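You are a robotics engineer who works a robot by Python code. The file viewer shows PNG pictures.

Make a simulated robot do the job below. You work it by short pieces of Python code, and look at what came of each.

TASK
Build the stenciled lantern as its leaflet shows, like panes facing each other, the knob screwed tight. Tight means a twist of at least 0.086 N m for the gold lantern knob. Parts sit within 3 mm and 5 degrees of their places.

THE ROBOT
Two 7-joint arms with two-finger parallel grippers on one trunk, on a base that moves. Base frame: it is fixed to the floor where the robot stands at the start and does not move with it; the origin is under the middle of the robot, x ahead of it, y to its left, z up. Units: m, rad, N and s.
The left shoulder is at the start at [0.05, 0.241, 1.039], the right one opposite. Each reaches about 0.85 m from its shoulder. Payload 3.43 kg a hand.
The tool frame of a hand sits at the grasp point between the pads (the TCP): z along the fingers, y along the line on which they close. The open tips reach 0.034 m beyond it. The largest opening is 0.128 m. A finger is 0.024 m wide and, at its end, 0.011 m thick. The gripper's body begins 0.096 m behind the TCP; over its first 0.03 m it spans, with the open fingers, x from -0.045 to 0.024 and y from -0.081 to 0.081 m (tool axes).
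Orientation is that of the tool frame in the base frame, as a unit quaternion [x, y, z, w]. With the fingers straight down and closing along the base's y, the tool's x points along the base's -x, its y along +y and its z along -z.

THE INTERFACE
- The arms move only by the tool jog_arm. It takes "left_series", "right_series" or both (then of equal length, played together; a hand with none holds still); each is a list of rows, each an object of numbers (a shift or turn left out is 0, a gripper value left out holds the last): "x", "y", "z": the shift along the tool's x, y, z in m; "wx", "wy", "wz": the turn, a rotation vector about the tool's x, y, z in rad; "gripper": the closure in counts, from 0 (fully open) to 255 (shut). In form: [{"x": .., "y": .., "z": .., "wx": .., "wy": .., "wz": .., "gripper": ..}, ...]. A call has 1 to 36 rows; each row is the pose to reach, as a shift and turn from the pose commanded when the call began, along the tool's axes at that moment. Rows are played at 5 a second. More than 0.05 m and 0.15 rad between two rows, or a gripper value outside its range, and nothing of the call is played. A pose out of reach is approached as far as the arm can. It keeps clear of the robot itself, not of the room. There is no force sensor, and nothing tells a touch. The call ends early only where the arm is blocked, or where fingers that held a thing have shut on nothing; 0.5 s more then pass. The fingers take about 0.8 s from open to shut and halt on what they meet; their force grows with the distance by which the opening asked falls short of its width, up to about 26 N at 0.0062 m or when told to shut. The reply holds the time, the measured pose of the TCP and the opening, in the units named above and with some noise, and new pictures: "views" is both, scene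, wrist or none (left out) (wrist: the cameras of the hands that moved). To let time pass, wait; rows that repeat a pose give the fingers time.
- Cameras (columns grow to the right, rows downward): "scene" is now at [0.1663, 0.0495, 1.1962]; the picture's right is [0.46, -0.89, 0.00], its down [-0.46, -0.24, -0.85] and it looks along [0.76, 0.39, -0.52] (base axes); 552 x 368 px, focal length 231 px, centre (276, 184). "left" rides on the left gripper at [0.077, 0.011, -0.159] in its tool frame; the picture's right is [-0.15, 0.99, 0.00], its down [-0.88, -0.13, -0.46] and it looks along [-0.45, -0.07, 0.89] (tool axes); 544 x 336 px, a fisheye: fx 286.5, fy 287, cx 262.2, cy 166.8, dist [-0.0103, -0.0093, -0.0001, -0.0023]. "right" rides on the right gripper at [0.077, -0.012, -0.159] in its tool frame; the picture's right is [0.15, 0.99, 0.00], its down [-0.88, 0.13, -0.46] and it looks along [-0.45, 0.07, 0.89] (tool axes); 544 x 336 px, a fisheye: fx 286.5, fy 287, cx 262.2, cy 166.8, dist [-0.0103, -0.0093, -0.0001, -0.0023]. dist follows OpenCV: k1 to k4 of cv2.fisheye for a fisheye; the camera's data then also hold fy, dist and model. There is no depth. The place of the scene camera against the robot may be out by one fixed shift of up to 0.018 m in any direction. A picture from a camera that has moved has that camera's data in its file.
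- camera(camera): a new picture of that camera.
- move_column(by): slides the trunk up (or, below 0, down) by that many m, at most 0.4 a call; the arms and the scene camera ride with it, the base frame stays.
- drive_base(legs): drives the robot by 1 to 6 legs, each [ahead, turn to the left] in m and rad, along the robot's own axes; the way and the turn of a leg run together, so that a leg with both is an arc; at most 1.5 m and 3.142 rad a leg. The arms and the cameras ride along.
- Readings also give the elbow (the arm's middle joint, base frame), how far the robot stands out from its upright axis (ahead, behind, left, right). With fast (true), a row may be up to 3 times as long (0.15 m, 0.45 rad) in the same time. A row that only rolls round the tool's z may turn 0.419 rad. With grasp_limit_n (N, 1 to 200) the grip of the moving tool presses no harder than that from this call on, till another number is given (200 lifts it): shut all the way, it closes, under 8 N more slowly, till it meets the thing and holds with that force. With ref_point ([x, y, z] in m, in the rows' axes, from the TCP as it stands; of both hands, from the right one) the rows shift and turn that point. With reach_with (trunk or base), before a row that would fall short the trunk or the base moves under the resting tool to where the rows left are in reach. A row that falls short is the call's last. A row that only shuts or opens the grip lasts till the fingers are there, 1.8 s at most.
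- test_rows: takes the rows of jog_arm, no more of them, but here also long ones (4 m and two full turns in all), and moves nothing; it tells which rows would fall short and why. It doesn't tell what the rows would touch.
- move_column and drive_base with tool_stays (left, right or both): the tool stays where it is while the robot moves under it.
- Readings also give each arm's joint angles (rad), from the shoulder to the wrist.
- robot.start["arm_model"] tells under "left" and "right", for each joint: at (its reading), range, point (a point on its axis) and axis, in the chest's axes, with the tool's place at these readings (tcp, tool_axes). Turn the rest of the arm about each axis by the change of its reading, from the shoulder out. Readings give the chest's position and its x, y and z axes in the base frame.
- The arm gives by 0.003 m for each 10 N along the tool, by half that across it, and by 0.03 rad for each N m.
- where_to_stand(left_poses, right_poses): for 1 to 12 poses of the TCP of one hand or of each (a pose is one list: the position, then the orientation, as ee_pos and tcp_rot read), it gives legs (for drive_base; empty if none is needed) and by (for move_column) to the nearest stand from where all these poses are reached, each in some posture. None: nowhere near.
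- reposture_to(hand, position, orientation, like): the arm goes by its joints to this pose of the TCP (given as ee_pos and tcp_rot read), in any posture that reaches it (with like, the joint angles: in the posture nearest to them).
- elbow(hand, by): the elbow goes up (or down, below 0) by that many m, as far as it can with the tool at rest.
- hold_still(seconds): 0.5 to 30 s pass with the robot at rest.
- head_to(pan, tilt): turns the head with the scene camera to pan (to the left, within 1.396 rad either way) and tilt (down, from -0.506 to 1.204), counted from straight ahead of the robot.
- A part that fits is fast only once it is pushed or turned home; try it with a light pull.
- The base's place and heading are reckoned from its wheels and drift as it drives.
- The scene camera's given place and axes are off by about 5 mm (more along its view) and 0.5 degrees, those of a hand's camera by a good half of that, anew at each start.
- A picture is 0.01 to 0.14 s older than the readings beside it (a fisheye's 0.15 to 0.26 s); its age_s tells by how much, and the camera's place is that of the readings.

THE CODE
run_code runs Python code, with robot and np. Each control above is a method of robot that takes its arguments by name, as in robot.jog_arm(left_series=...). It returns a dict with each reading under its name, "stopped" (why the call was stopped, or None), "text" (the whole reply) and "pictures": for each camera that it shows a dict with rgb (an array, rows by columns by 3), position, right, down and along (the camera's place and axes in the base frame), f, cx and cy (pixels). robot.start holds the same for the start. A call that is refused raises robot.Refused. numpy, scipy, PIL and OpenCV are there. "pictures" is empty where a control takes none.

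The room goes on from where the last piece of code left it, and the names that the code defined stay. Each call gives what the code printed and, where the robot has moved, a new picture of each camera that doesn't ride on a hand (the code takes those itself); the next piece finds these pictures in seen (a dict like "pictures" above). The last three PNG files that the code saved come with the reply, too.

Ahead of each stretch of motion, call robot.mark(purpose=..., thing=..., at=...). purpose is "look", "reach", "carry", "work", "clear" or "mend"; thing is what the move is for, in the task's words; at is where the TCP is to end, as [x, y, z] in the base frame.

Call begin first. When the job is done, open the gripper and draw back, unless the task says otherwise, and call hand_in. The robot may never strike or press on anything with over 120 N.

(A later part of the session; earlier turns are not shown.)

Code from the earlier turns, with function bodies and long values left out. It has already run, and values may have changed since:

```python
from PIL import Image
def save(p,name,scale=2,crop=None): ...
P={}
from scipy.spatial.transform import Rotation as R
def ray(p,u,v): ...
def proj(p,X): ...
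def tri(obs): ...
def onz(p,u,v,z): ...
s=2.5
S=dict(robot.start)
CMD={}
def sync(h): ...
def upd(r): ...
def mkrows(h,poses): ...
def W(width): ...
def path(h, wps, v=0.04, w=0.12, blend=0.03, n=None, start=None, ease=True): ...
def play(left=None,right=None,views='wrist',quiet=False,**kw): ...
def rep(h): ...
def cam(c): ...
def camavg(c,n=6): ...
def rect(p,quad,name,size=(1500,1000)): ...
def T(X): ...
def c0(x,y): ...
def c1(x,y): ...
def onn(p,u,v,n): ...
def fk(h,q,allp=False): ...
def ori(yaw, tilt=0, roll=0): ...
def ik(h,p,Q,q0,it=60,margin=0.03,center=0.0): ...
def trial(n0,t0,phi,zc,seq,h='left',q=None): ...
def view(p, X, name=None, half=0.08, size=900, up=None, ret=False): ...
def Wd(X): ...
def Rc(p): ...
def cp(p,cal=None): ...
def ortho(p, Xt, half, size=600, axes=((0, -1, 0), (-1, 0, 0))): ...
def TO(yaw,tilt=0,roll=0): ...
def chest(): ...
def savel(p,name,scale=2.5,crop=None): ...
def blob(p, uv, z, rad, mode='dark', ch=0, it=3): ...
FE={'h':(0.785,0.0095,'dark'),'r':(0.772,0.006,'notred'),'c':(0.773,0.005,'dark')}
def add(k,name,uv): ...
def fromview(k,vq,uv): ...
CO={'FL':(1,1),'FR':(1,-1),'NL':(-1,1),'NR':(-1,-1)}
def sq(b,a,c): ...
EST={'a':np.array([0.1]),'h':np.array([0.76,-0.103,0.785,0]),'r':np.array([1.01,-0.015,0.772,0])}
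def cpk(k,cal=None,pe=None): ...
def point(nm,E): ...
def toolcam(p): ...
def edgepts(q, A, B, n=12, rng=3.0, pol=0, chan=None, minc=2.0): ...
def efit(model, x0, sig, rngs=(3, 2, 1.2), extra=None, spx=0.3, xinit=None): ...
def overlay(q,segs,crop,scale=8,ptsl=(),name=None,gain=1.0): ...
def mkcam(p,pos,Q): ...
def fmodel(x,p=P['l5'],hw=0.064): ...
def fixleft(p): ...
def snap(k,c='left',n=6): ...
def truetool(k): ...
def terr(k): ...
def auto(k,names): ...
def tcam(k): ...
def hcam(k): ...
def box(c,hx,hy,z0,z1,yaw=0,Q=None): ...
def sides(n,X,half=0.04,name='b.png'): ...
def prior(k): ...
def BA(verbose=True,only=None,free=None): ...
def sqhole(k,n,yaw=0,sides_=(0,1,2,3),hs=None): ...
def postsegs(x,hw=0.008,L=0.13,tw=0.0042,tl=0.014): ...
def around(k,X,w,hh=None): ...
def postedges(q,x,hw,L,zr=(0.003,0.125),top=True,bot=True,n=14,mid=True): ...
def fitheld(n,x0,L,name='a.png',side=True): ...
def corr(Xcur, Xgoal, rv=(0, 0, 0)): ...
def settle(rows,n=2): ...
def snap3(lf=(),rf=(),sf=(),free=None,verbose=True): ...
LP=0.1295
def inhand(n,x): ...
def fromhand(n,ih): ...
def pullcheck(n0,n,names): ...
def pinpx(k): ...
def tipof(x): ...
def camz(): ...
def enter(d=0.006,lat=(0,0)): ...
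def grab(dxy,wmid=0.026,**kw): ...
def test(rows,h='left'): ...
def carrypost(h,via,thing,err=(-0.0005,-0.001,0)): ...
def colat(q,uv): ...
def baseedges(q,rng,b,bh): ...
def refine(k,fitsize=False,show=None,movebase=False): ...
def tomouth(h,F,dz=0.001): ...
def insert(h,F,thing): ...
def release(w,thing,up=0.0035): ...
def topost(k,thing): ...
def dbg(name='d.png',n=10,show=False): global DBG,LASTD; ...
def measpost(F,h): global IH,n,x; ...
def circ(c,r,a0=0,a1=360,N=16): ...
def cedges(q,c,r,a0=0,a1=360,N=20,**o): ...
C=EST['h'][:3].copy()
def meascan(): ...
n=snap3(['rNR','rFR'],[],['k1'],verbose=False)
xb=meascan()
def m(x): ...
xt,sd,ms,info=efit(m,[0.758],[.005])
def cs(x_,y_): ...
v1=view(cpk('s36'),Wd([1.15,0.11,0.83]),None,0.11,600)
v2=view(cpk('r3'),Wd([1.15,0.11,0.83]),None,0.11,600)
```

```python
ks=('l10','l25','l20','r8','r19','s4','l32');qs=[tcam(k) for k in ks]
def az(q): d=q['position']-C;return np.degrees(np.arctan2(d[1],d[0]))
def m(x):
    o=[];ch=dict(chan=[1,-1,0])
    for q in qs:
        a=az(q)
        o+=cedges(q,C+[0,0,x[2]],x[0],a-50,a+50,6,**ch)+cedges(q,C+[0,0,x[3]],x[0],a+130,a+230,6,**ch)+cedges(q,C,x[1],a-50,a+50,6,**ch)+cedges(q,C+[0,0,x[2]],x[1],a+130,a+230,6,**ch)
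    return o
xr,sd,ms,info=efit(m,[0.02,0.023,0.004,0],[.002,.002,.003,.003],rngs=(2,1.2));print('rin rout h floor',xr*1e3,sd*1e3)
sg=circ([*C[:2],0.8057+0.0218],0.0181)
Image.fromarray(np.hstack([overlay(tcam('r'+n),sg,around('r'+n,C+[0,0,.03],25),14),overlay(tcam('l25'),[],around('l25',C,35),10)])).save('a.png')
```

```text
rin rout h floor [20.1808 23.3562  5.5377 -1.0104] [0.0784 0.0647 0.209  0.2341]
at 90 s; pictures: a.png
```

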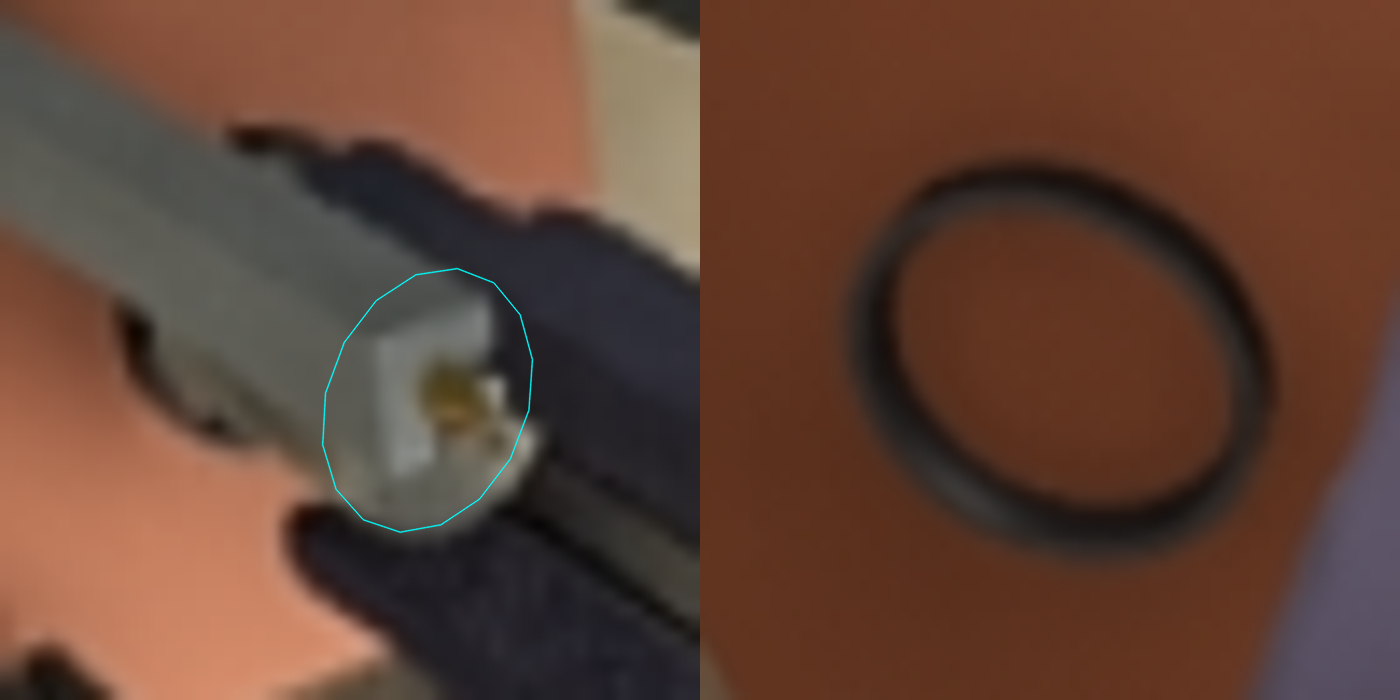

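```python
pc,Q=CMD['left'];robot.mark(purpose='work',thing='lantern candle',at=pc.tolist())
play(left=settle(path('left',[(pc-[0,0,0.004],)],n=2),1),grasp_limit_n=200)
n=snap3(['rNR','rFR'],[],['k1'],verbose=False);refine('l'+n);xb=meascan()
```

```text
left t 90.5 pos [0.7126, 0.2865, 0.8453] err mm [ 1.  -1.   6.4] rot err deg [ 0.13 -0.1  -0.12] w 0.0366 q [1.829, 0.658, -1.922, 2.121, 1.646, -1.304, 0.38] chest [0.346, 0.1591, 1.0987]
l41 true TCP [ 0.7597 -0.109   0.8447] true-cmd mm [-0.2 -1.9  5.8] deg [-0.06 -0.12 -0.29] | ee-cmd [ 0.4 -1.4  6.4] camtool-cmd [-0.3 -1.7  5.8] [-0.05 -0.12 -0.31]
l41 [-0.1 -0.5 -0.2 -0.4 -0.9  1.2  0.   0.   0.   0. ] {'rNR': [0.1, -0.2], 'rFR': [0.0, -0.2], 'FLFR': (13, 0.07), 'FRNR': (10, -0.09), 'NRNL': (11, 0.07), 'NLFL': (24, -0.04)}
candle bottom - centre [ 0.  -0.   1.3] 0.019312705654105165
at 91 s; pictures: scene, a.png
```

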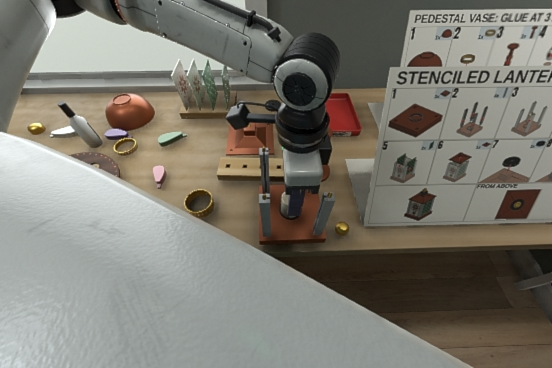

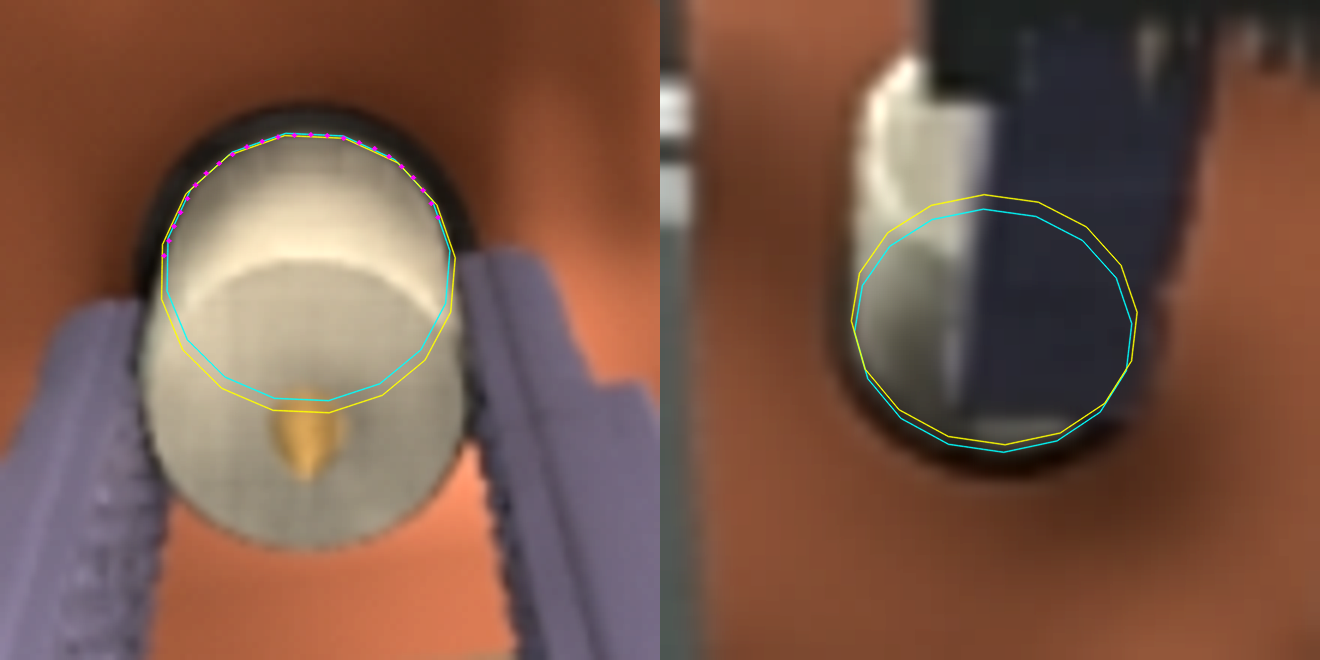

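```python
def panepose(c,ztop,yaw,tilt,off=0.008,ov=0.03,roll=0):
    # TCP for a pane with top-edge centre (c,ztop)
    Q=TO(yaw,tilt);f=R.from_euler('z',yaw,degrees=True).apply([1,0,0])
    mid=np.r_[c[:2],ztop-ov/2]+f*off;return Wd(mid)-Q.apply([0,0,0.034-ov/2]),Q
pc,Q=CMD['left']
for tilt in(12,18):
    for nm,c_,yaw in(('far',(0.8095,-0.107),-90),('near',(0.7095,-0.107),-90),('left',(0.7595,-0.057),0),('right',(0.7595,-0.157),0)):
        g=panepose((1.156,0.18 if yaw else 0.055),0.887,0,tilt)
        rows=[(pc+[0,0,0.15],Q,None),(g[0]+[0,0,0.06],g[1],None),(*g,None),(g[0]+[0,0,0.04],g[1],None),(*panepose(c_,1.055,yaw,tilt),None),(*panepose(c_,0.905,yaw,tilt),None)]
        print(tilt,nm,end=' ');test(rows)
```

```text
12 far TEST every row is in reach
12 near TEST every row is in reach
12 left TEST every row is in reach
12 right TEST every row is in reach
18 far TEST every row is in reach
18 near TEST every row is in reach
18 left TEST every row is in reach
18 right TEST every row is in reach
at 91 s; pictures: scene
```

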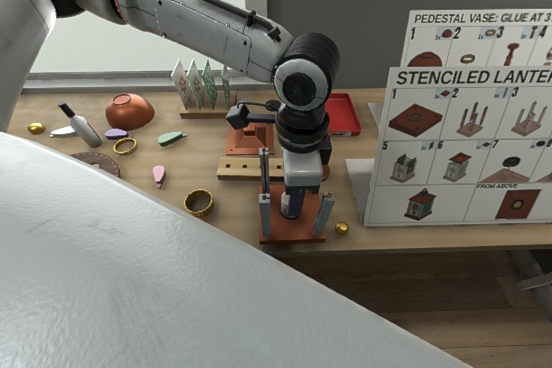

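```python
release(0.05,'lantern candle',up=0.007)
TILT=18
def topane(c_,thing,z1=0.995):
    pc=CMD['left'][0];tg,Qg=panepose(c_,0.887,0,TILT)
    robot.mark(purpose='reach',thing=thing,at=tg.tolist())
    rows=settle(path('left',[(np.r_[pc[:2],z1],),(tg+[0,0,0.075],Qg,W(0.022)),(tg,)],v=0.032,w=0.135,blend=0.02),2)
    if 'every row' in test(rows)['text']: play(left=rows)
topane((1.156,0.1825),'first white pane')
n=snap3(['cap','rFL'],[],['k1'],verbose=True);refine('r'+n);refine('s'+n)
savel(P['l'+n],'a.png');sides(n,C+[0,0,0.06],0.1);dbg(show=True)
qs=[tcam('s'+n)];xc,sd,ms,info=efit(lambda x:sum([cedges(q,x[:3],0.0181,N=24) for q in qs],[]),[*C[:2],0.828],[.0004,.001,.004]);print('candle top',xc,sd*1e3)
```

```text
TEST every row is in reach
left t 97.0 pos [0.9117, 0.7386, 0.889] err mm [ 0.3  1.1 -1.1] rot err deg [-0.11  0.1   0.12] w 0.0226 q [1.841, 1.119, -1.962, 1.091, 1.59, -1.22, 0.513] chest [0.3474, 0.1584, 1.0993]
cost 7.2 19
l42 2 rms px 0.21 [ 0.6 -1.3  0.1 -1.4 -0.1 -0.1]
s42 1 rms px 0.04 [ 0.1 -0.1  0.  -0.1 -0.5 -0.4]
l42 true TCP [1.1571 0.1812 0.8892] true-cmd mm [-1.  -1.3 -0.8] deg [0.09 0.12 0.04] | ee-cmd [ 0.8  0.8 -1.1] camtool-cmd [-0.8  0.3 -0.9] [0.17 0.09 0.05]
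r42 [ 1.1  0.8  0.   1.2 -2.2 -1.5  0.  -0.  -0.   0. ] {'FLFR': (11, 0.11), 'FRNR': (23, 0.04), 'NRNL': (23, 0.1), 'NLFL': (12, 0.08)}
s42 [ 0.3  0.1 -0.2  0.1 -0.  -0.6  0.  -0.  -0.   0. ] {'k1': [0.1, -0.1], 'FLFR': (14, 0.13), 'FRNR': (1, 0.21), 'NRNL': (24, 0.07), 'NLFL': (5, -0.09)}
candle top [ 0.7594 -0.1059  0.8304] [0.3977 0.2422 0.6942]
at 97 s; pictures: scene, a.png, b.png, d.png
```

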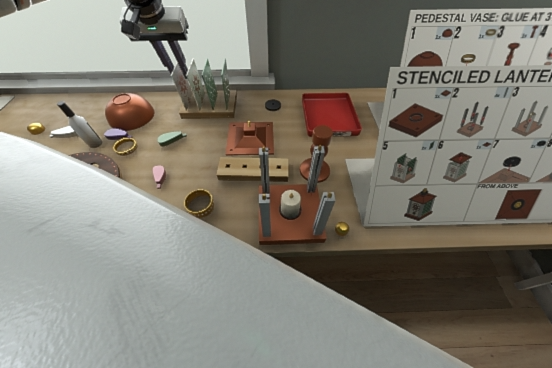

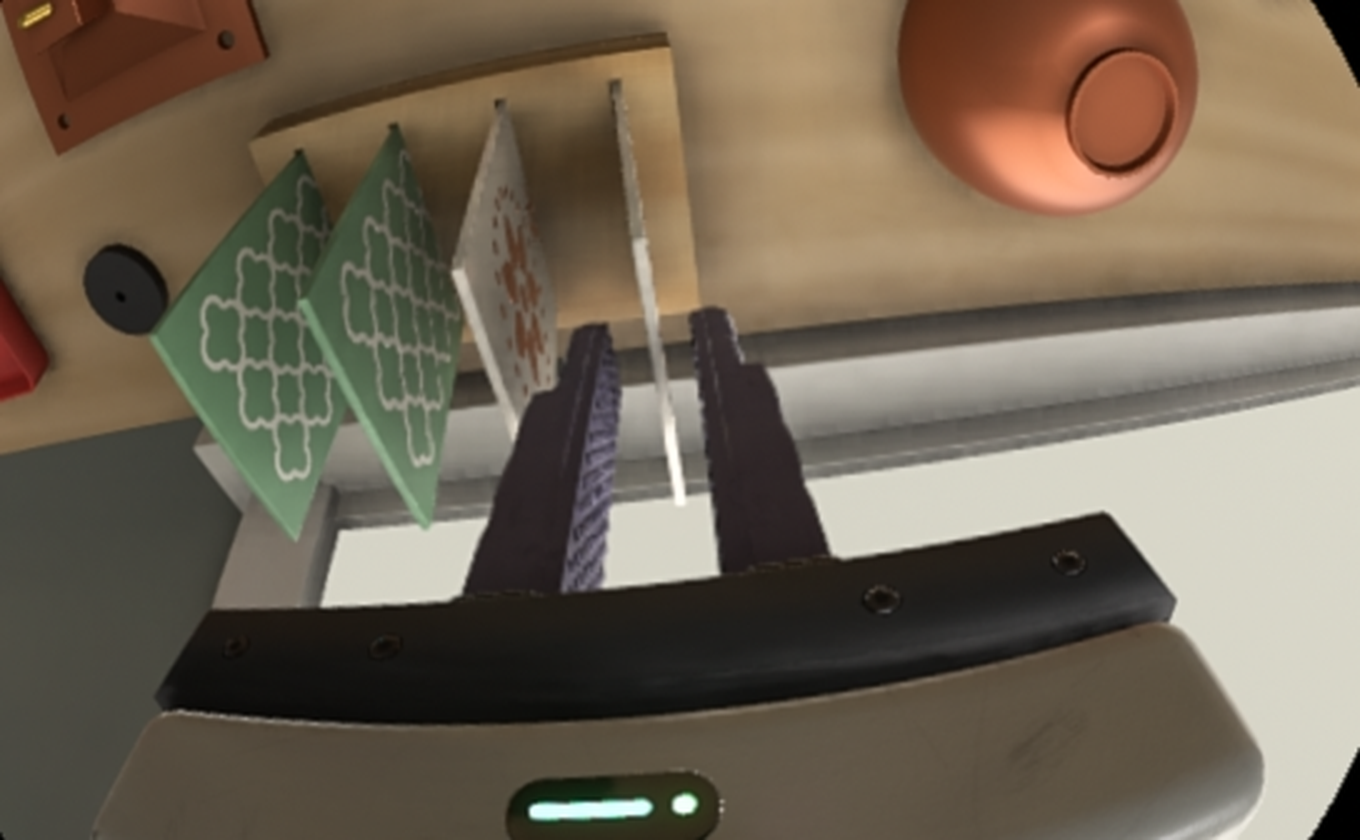

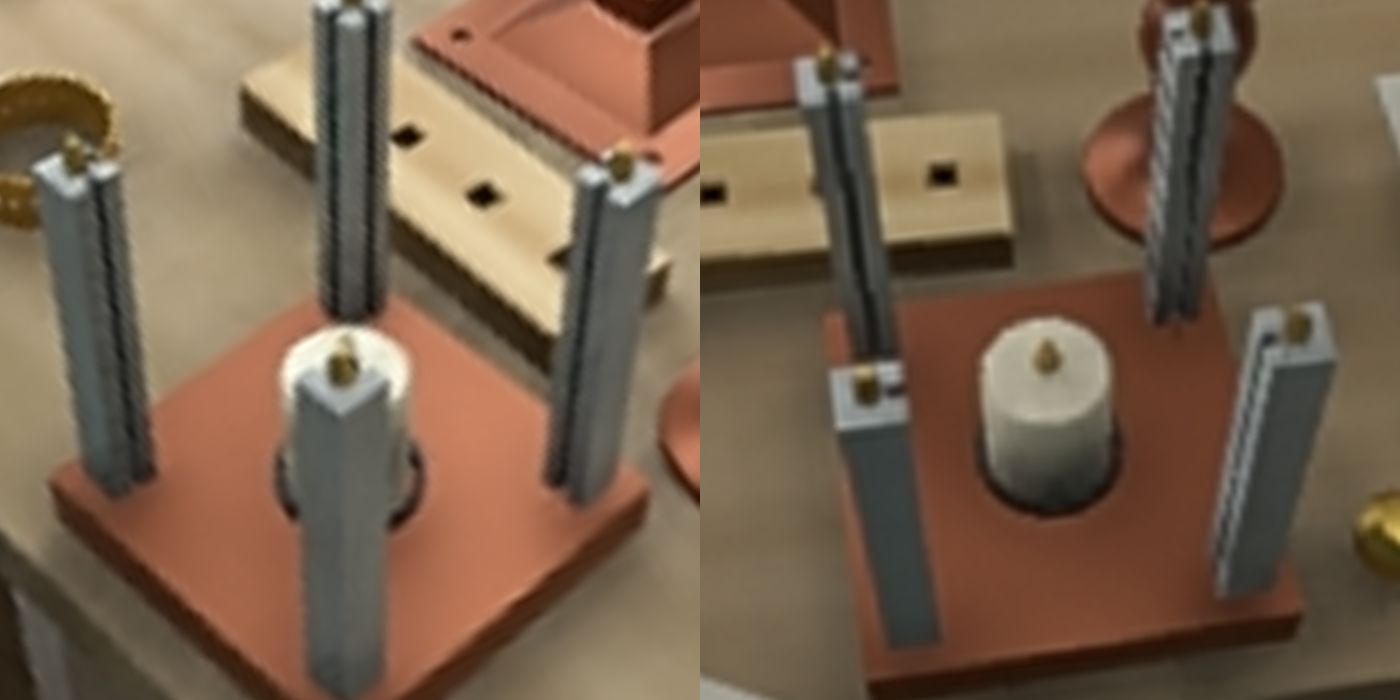

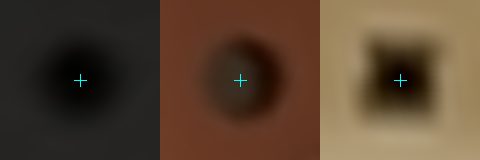

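```python
def boxsil(q,c,Q,lo,hi,allvis=False):
    o=Q.inv().apply(q['position']-c);lo=np.array(lo);hi=np.array(hi);out=[]
    vis=lambda ax,sd_:(o[ax]>hi[ax]) if sd_ else (o[ax]<lo[ax])
    for ax in range(3):
        a,b=[i for i in range(3) if i!=ax]
        for sa in(0,1):
            for sb in(0,1):
                if vis(a,sa)!=vis(b,sb) or (allvis and vis(a,sa)): out.append((ax,a,sa,b,sb))
    return out
def boxedge(e,c,Q,lo,hi,f0=0.06,f1=0.94):
    ax,a,sa,b,sb=e;v=np.zeros(3);v[a]=(lo,hi)[sa][a];v[b]=(lo,hi)[sb][b];A=v.copy();B=v.copy();A[ax]=lo[ax]+f0*(hi[ax]-lo[ax]);B[ax]=lo[ax]+f1*(hi[ax]-lo[ax])
    return c+Q.apply(A),c+Q.apply(B)
def fitrackpane(x0,ks,name=None):
    qs=[tcam(k) for k in ks];g=lambda x:(x[:3],R.from_rotvec(x[3:6]),[-x[6]/2,-x[7]/2,-0.105],[x[6]/2,x[7]/2,0])
    x0=np.array(x0);es=[[e for e in boxsil(q,*g(x0)) if e[0]!=1 and not(e[0]==0 and e[4]==0)] for q in qs]
    m=lambda x:[(q,*boxedge(e,*g(x)),dict(n=12)) for q,E in zip(qs,es) for e in E]
    x,sd,ms,info=efit(m,x0,[.002,.002,.002,.03,.003,.03,.002,.001],rngs=(3,2,1.2));print(x*1e3,(sd*1e3).round(2))
    mm=m(x);ims=[overlay(q,[a[1:3] for a in mm if a[0] is q],around(k,x[:3]-[0,0,.04],w_),300/w_,[a[1] for a,b in zip(ms,mm) if b[0] is q]) for q,k,w_ in zip(qs,ks,(100,100,30))]
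    return x,np.hstack(ims)
pw2,a=fitrackpane([1.156,0.142,0.886,-0.035,0,0,0.091,0.0025],['l42','l37','r42','s42'])
pg1,b=fitrackpane([1.156,0.102,0.886,-0.035,0,0,0.091,0.0025],['l42','l37','r42','s42','l5'])
pg2,c_=fitrackpane([1.155,0.051,0.886,0.045,0,0,0.091,0.0025],['l42','l5','r42','s42'])
Image.fromarray(np.vstack([a,b,c_])).resize((1500,1500)).save('a.png')
```

```text
[1154.0836  143.0948  887.9707  -43.3757   -0.7763  -19.9647   90.9029
    2.8426] [0.32 0.13 0.47 2.45 2.85 2.71 1.13 0.5 ]
[1156.6712  101.658   886.7611  -47.5579   -8.6843   11.4649   92.2433
    0.4853] [0.22 0.09 0.19 2.24 3.42 2.14 0.48 0.2 ]
[1154.8694   51.4005  886.4649   53.5461    4.9036   -8.284    90.2724
    2.2575] [0.2  0.13 0.18 2.67 2.58 2.31 0.37 0.26]
at 97 s; pictures: a.png
```

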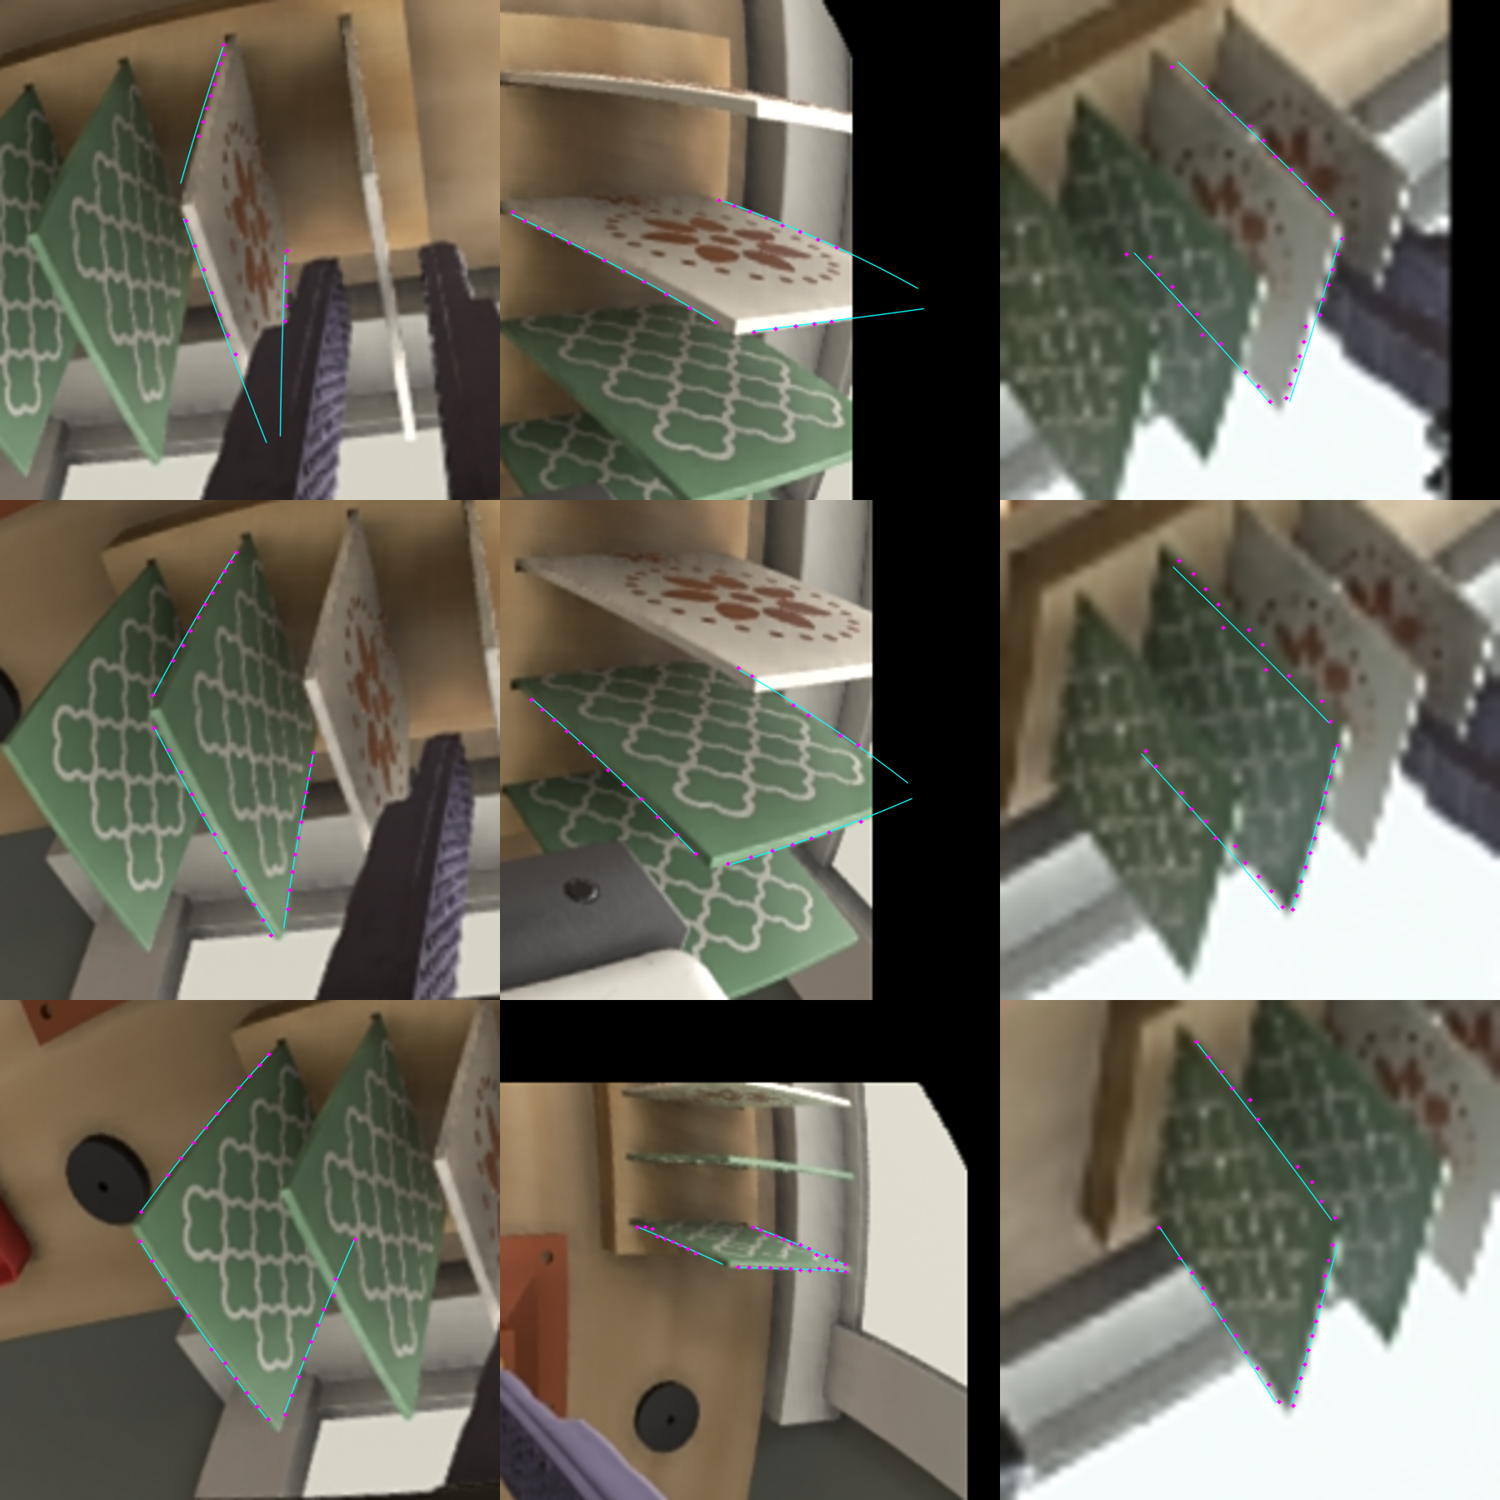

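```python
q=tcam('l'+n);SL=[onz(q,a/s,b/s,0.777) for a,b in((615.5,82),(500,101),(393,126),(299,151))];print(SL)
tt=T(truetool('l'+n)[0]);grab([0,SL[0][1]-0.0003-tt[1]])
pc,Q=CMD['left'];robot.mark(purpose='carry',thing='first white pane',at=panepose((0.8095,-0.107),0.905,-90,TILT)[0].tolist())
if S['left_grip_width']>0.0005 or True:
    p=snap('lg');savel(p,'a.png')
```

```text
[array([1.1109, 0.179 , 0.777 ]), array([1.11  , 0.1382, 0.777 ]), array([1.1098, 0.0973, 0.777 ]), array([1.1089, 0.0571, 0.777 ])]
left t 97.8 pos [0.9129, 0.7359, 0.8892] err mm [ 0.2  0.6 -0.9] rot err deg [-0.11  0.1   0.12] w 0.0021 q [1.841, 1.115, -1.962, 1.093, 1.588, -1.22, 0.518] chest [0.3473, 0.1583, 1.0993]
at 98 s; pictures: scene, a.png
```

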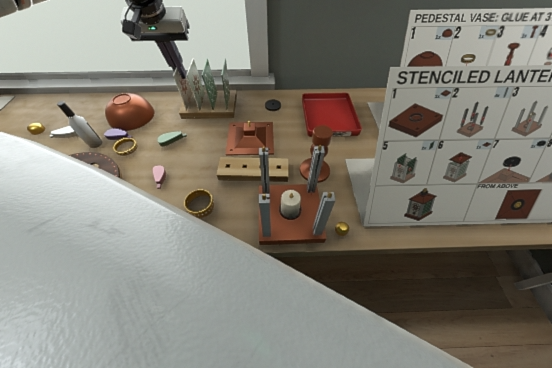

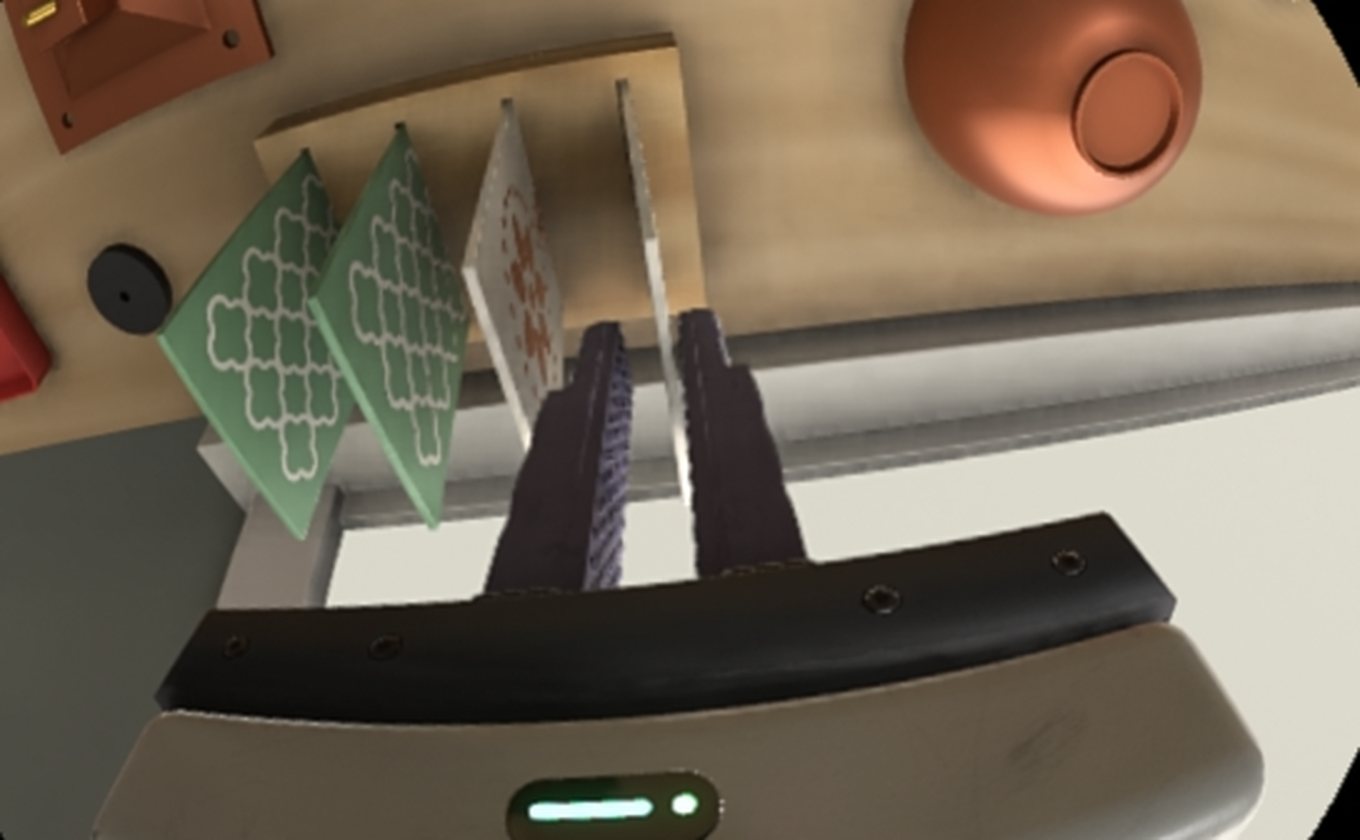

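```python
def slot(a,b): return (point('h'+a,EST)+point('h'+b,EST))/2
def carrypane(cs_,yaw,zh=1.05,off=0.008):
    pc,Q=CMD['left'];t_=T(pc)[1]
    rows=path('left',[(pc+[0,0,0.026],)],v=0.01)[:-1]
    rows+=path('left',[(pc+[0,0,0.045],),panepose((1.04,t_-0.005),1.0,0,TILT),panepose((0.89,cs_[1]*0.6+t_*0.15),1.075,yaw*0.7,TILT),panepose(cs_,1.075,yaw,TILT,off),panepose(cs_,zh,yaw,TILT,off)],v=0.03,w=0.135,blend=0.015,start=rows[-1][:2])
    rows=settle(rows,2);print(len(rows))
    if 'every row' in test(rows)['text']: play(left=rows)
cs_=slot('FL','FR');carrypane(cs_,-90,1.052)
n=snap3([],[],['k1'],verbose=False);refine('r'+n);refine('s'+n);refine('l'+n,show='a.png')
sides(n,cs_+[0,0,0.17],0.1)
savel(P['l'+n],'c.png',7,(190,0,330,150))
```

```text
27
TEST every row is in reach
left t 103.3 pos [0.7551, 0.3095, 1.0549] err mm [-0.3 -1.2 -0.2] rot err deg [-0.13  0.11 -0.34] w 0.0016 q [2.143, 0.906, -1.646, 1.979, 2.032, -1.457, 0.07] chest [0.3473, 0.1583, 1.0993]
l43 true TCP [ 0.8078 -0.1115  1.054 ] true-cmd mm [-1.8 -2.5 -1. ] deg [-0.01  0.21 -0.28] | ee-cmd [-0.9 -0.9 -0.2] camtool-cmd [-1.8 -2.5 -1. ] [-0.01  0.21 -0.28]
r43 [ 1.2  0.9  0.   1.2 -2.3 -1.2  0.  -0.  -0.   0. ] {'FLFR': (10, 0.13), 'FRNR': (23, 0.03), 'NRNL': (23, 0.12), 'NLFL': (11, 0.1)}
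s43 [ 0.3  0.1 -0.2  0.  -0.  -0.6  0.  -0.  -0.   0. ] {'k1': [0.1, -0.1], 'FLFR': (14, 0.17), 'FRNR': (1, 0.07), 'NRNL': (23, 0.09), 'NLFL': (4, -0.07)}
l43 [-0.   0.6  0.1  1.3  0.1 -0.5 -0.  -0.  -0.   0. ] {'FLFR': (18, -0.01), 'FRNR': (12, 0.02), 'NRNL': (11, -0.07)}
at 103 s; pictures: scene, a.png, b.png, c.png
```

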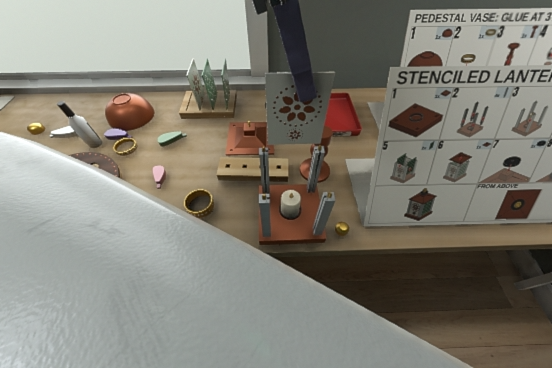

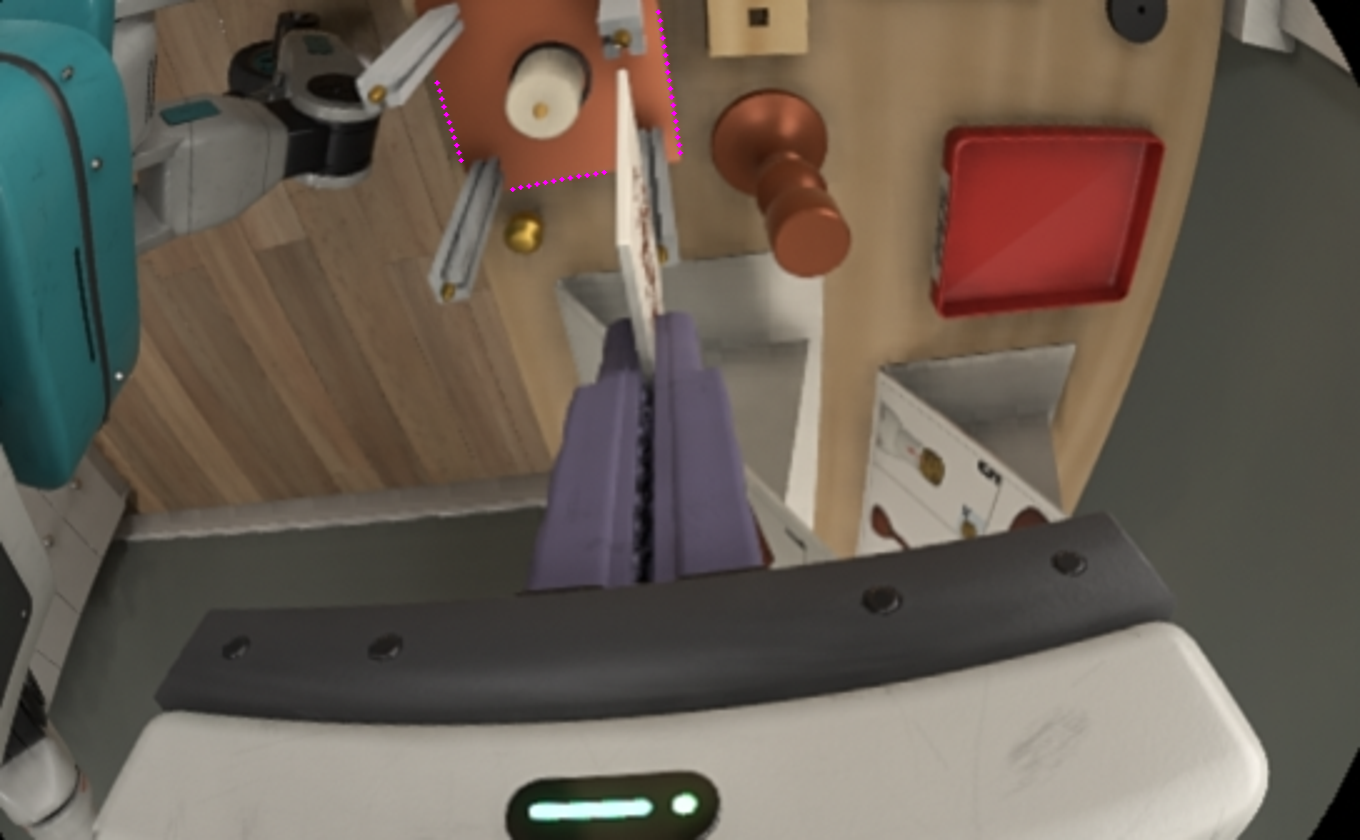

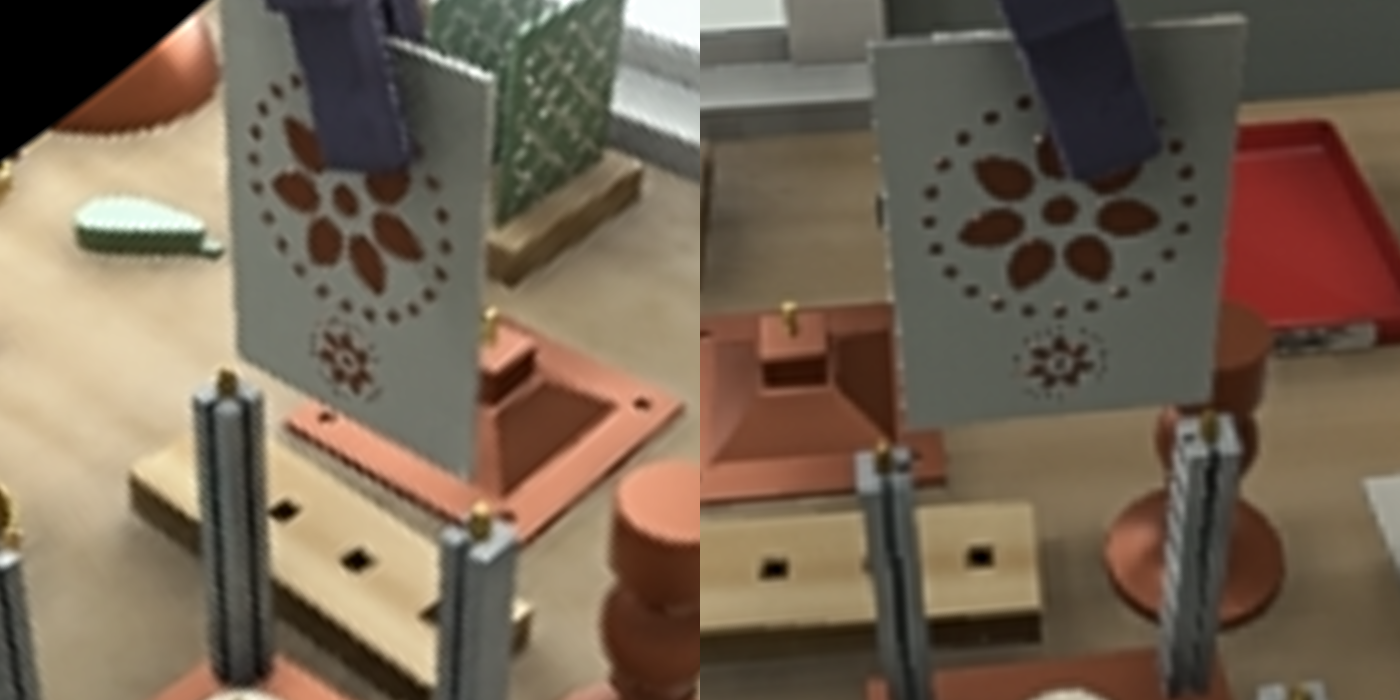

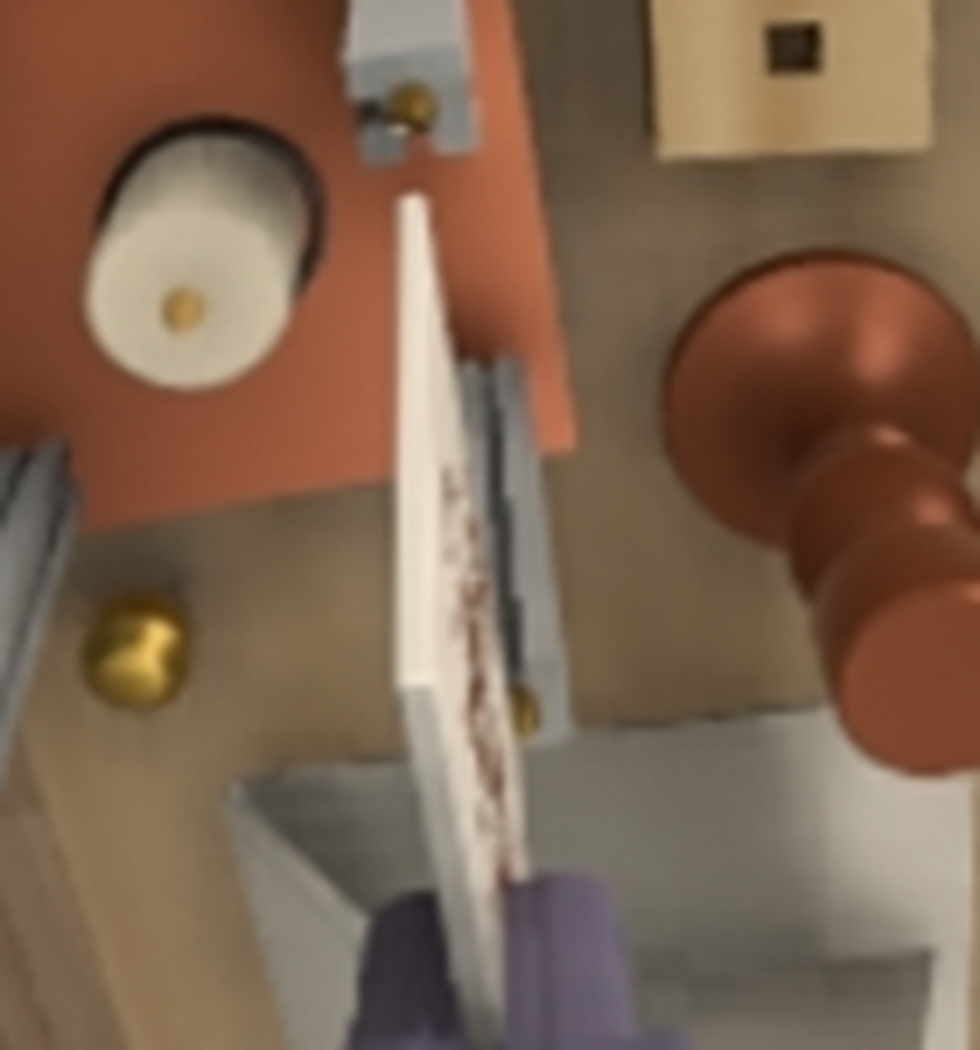

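```python
EST['k4']=onz(tcam('l32'),*blob(P['l32'],(1057/s,84/s),0.7774,0.009),0.7774)
auto('l43',['k4']);refine('l43')
for k in('r37','s37','s39'): refine(k)
POST={}
def fitposts(ks,cs=('NL','FL','FR','NR'),tilt=0.002):
    for c_ in cs:
        qs=[tcam(k) for k in ks];m=lambda x:sum([postedges(q,x,0.008,LP,bot=False) for q in qs],[])
        x0=np.r_[point('h'+c_,EST),0,0,EST['h'][3]]
        x,sd,ms,info=efit(m,x0,[.0007,.0007,.0003,tilt,tilt,.03],rngs=(1.5,1,0.8));POST[c_]=x
        top=x[:3]+R.from_rotvec(x[3:]).apply([0,0,LP]);EST['p'+c_]=top+[0,0,0.0035]
        print(c_,'foot',((x[:3]-x0[:3])*1e3).round(2),'top',((top-x0[:3])*1e3).round(2),np.degrees(x[3:]).round(2))
fitposts(['l39','l41','l43','r37','r42','s37','s42'])
FE['p']=(0.9138,0.0062,'gold')
for c_ in CO:
    for k in('l39','l43','r42','s42','r43','s43'):
        q=tcam(k);u=proj(q,EST['p'+c_])[0]
        if 8<u[1]<205 or k[0]!='l':
            u2=blob(P[k],u,0.9138,0.0062,'gold');print(c_,k,((onz(q,*u2,0.9138)-EST['p'+c_])[:2]*1e3).round(1),end='; ')
    print()
dbg(show=True,n=11)
```

```text
l43 [-0.2  0.9  0.6  1.2  0.2  0.2  0.   0.   0.   0. ] {'k4': [0.4, -0.2], 'FLFR': (18, 0.07), 'FRNR': (12, -0.04), 'NRNL': (11, -0.04)}
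r37 [ 0.8  1.2  0.1  2.  -1.7 -1.   0.  -0.  -0.   0. ] {'FLFR': (10, 0.13), 'FRNR': (23, 0.05), 'NRNL': (23, 0.1), 'NLFL': (12, 0.06)}
s37 [ 0.3  0.1 -0.2  0.1 -0.1 -0.6  0.  -0.  -0.   0. ] {'k1': [0.1, -0.1], 'FLFR': (14, 0.12), 'FRNR': (1, 0.2), 'NRNL': (23, 0.06), 'NLFL': (5, -0.02)}
s39 [ 0.2  0.1 -0.1  0.2 -0.2 -0.5  0.  -0.  -0.   0. ] {'k1': [0.2, -0.1], 'FLFR': (4, 0.27), 'FRNR': (2, 0.13), 'NRNL': (22, 0.06), 'NLFL': (4, -0.09)}
NL foot [ 0.1   0.14 -1.09] top [ -0.02   0.04 128.41] [ 0.05 -0.05 -0.42]
FL foot [-0.27  0.23 -0.7 ] top [ -0.25   0.28 128.8 ] [-0.02  0.01  0.6 ]
FR foot [ 0.12  0.33 -0.42] top [ -0.41   0.3  129.08] [ 0.01 -0.23  0.82]
NR foot [ 0.06 -0.03 -1.1 ] top [ -0.15   0.31 128.4 ] [-0.15 -0.09  1.12]
FL l39 [-0.6  0.6]; FL l43 [ 0.1 -0. ]; FL r42 [-0.7 -0.1]; FL s42 [-1.3  0. ]; FL r43 [-0.5 -0. ]; FL s43 [-1.4 -0. ]; 
FR l43 [1.1 1.1]; FR r42 [-1.3 -0.5]; FR s42 [-1.2  0.6]; FR r43 [-1.4 -0.6]; FR s43 [-1.3  0.7]; 
NL l39 [1.7 0.6]; NL l43 [0.9 0.3]; NL r42 [-1.2 -1.2]; NL s42 [-1.2  0.5]; NL r43 [-1.2 -1.3]; NL s43 [-1.   0.4]; 
NR l43 [1.  0.6]; NR r42 [-0.9 -1. ]; NR s42 [-1.   0.6]; NR r43 [-1.1 -1.2]; NR s43 [-0.8  0.7];
at 103 s; pictures: d.png
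```

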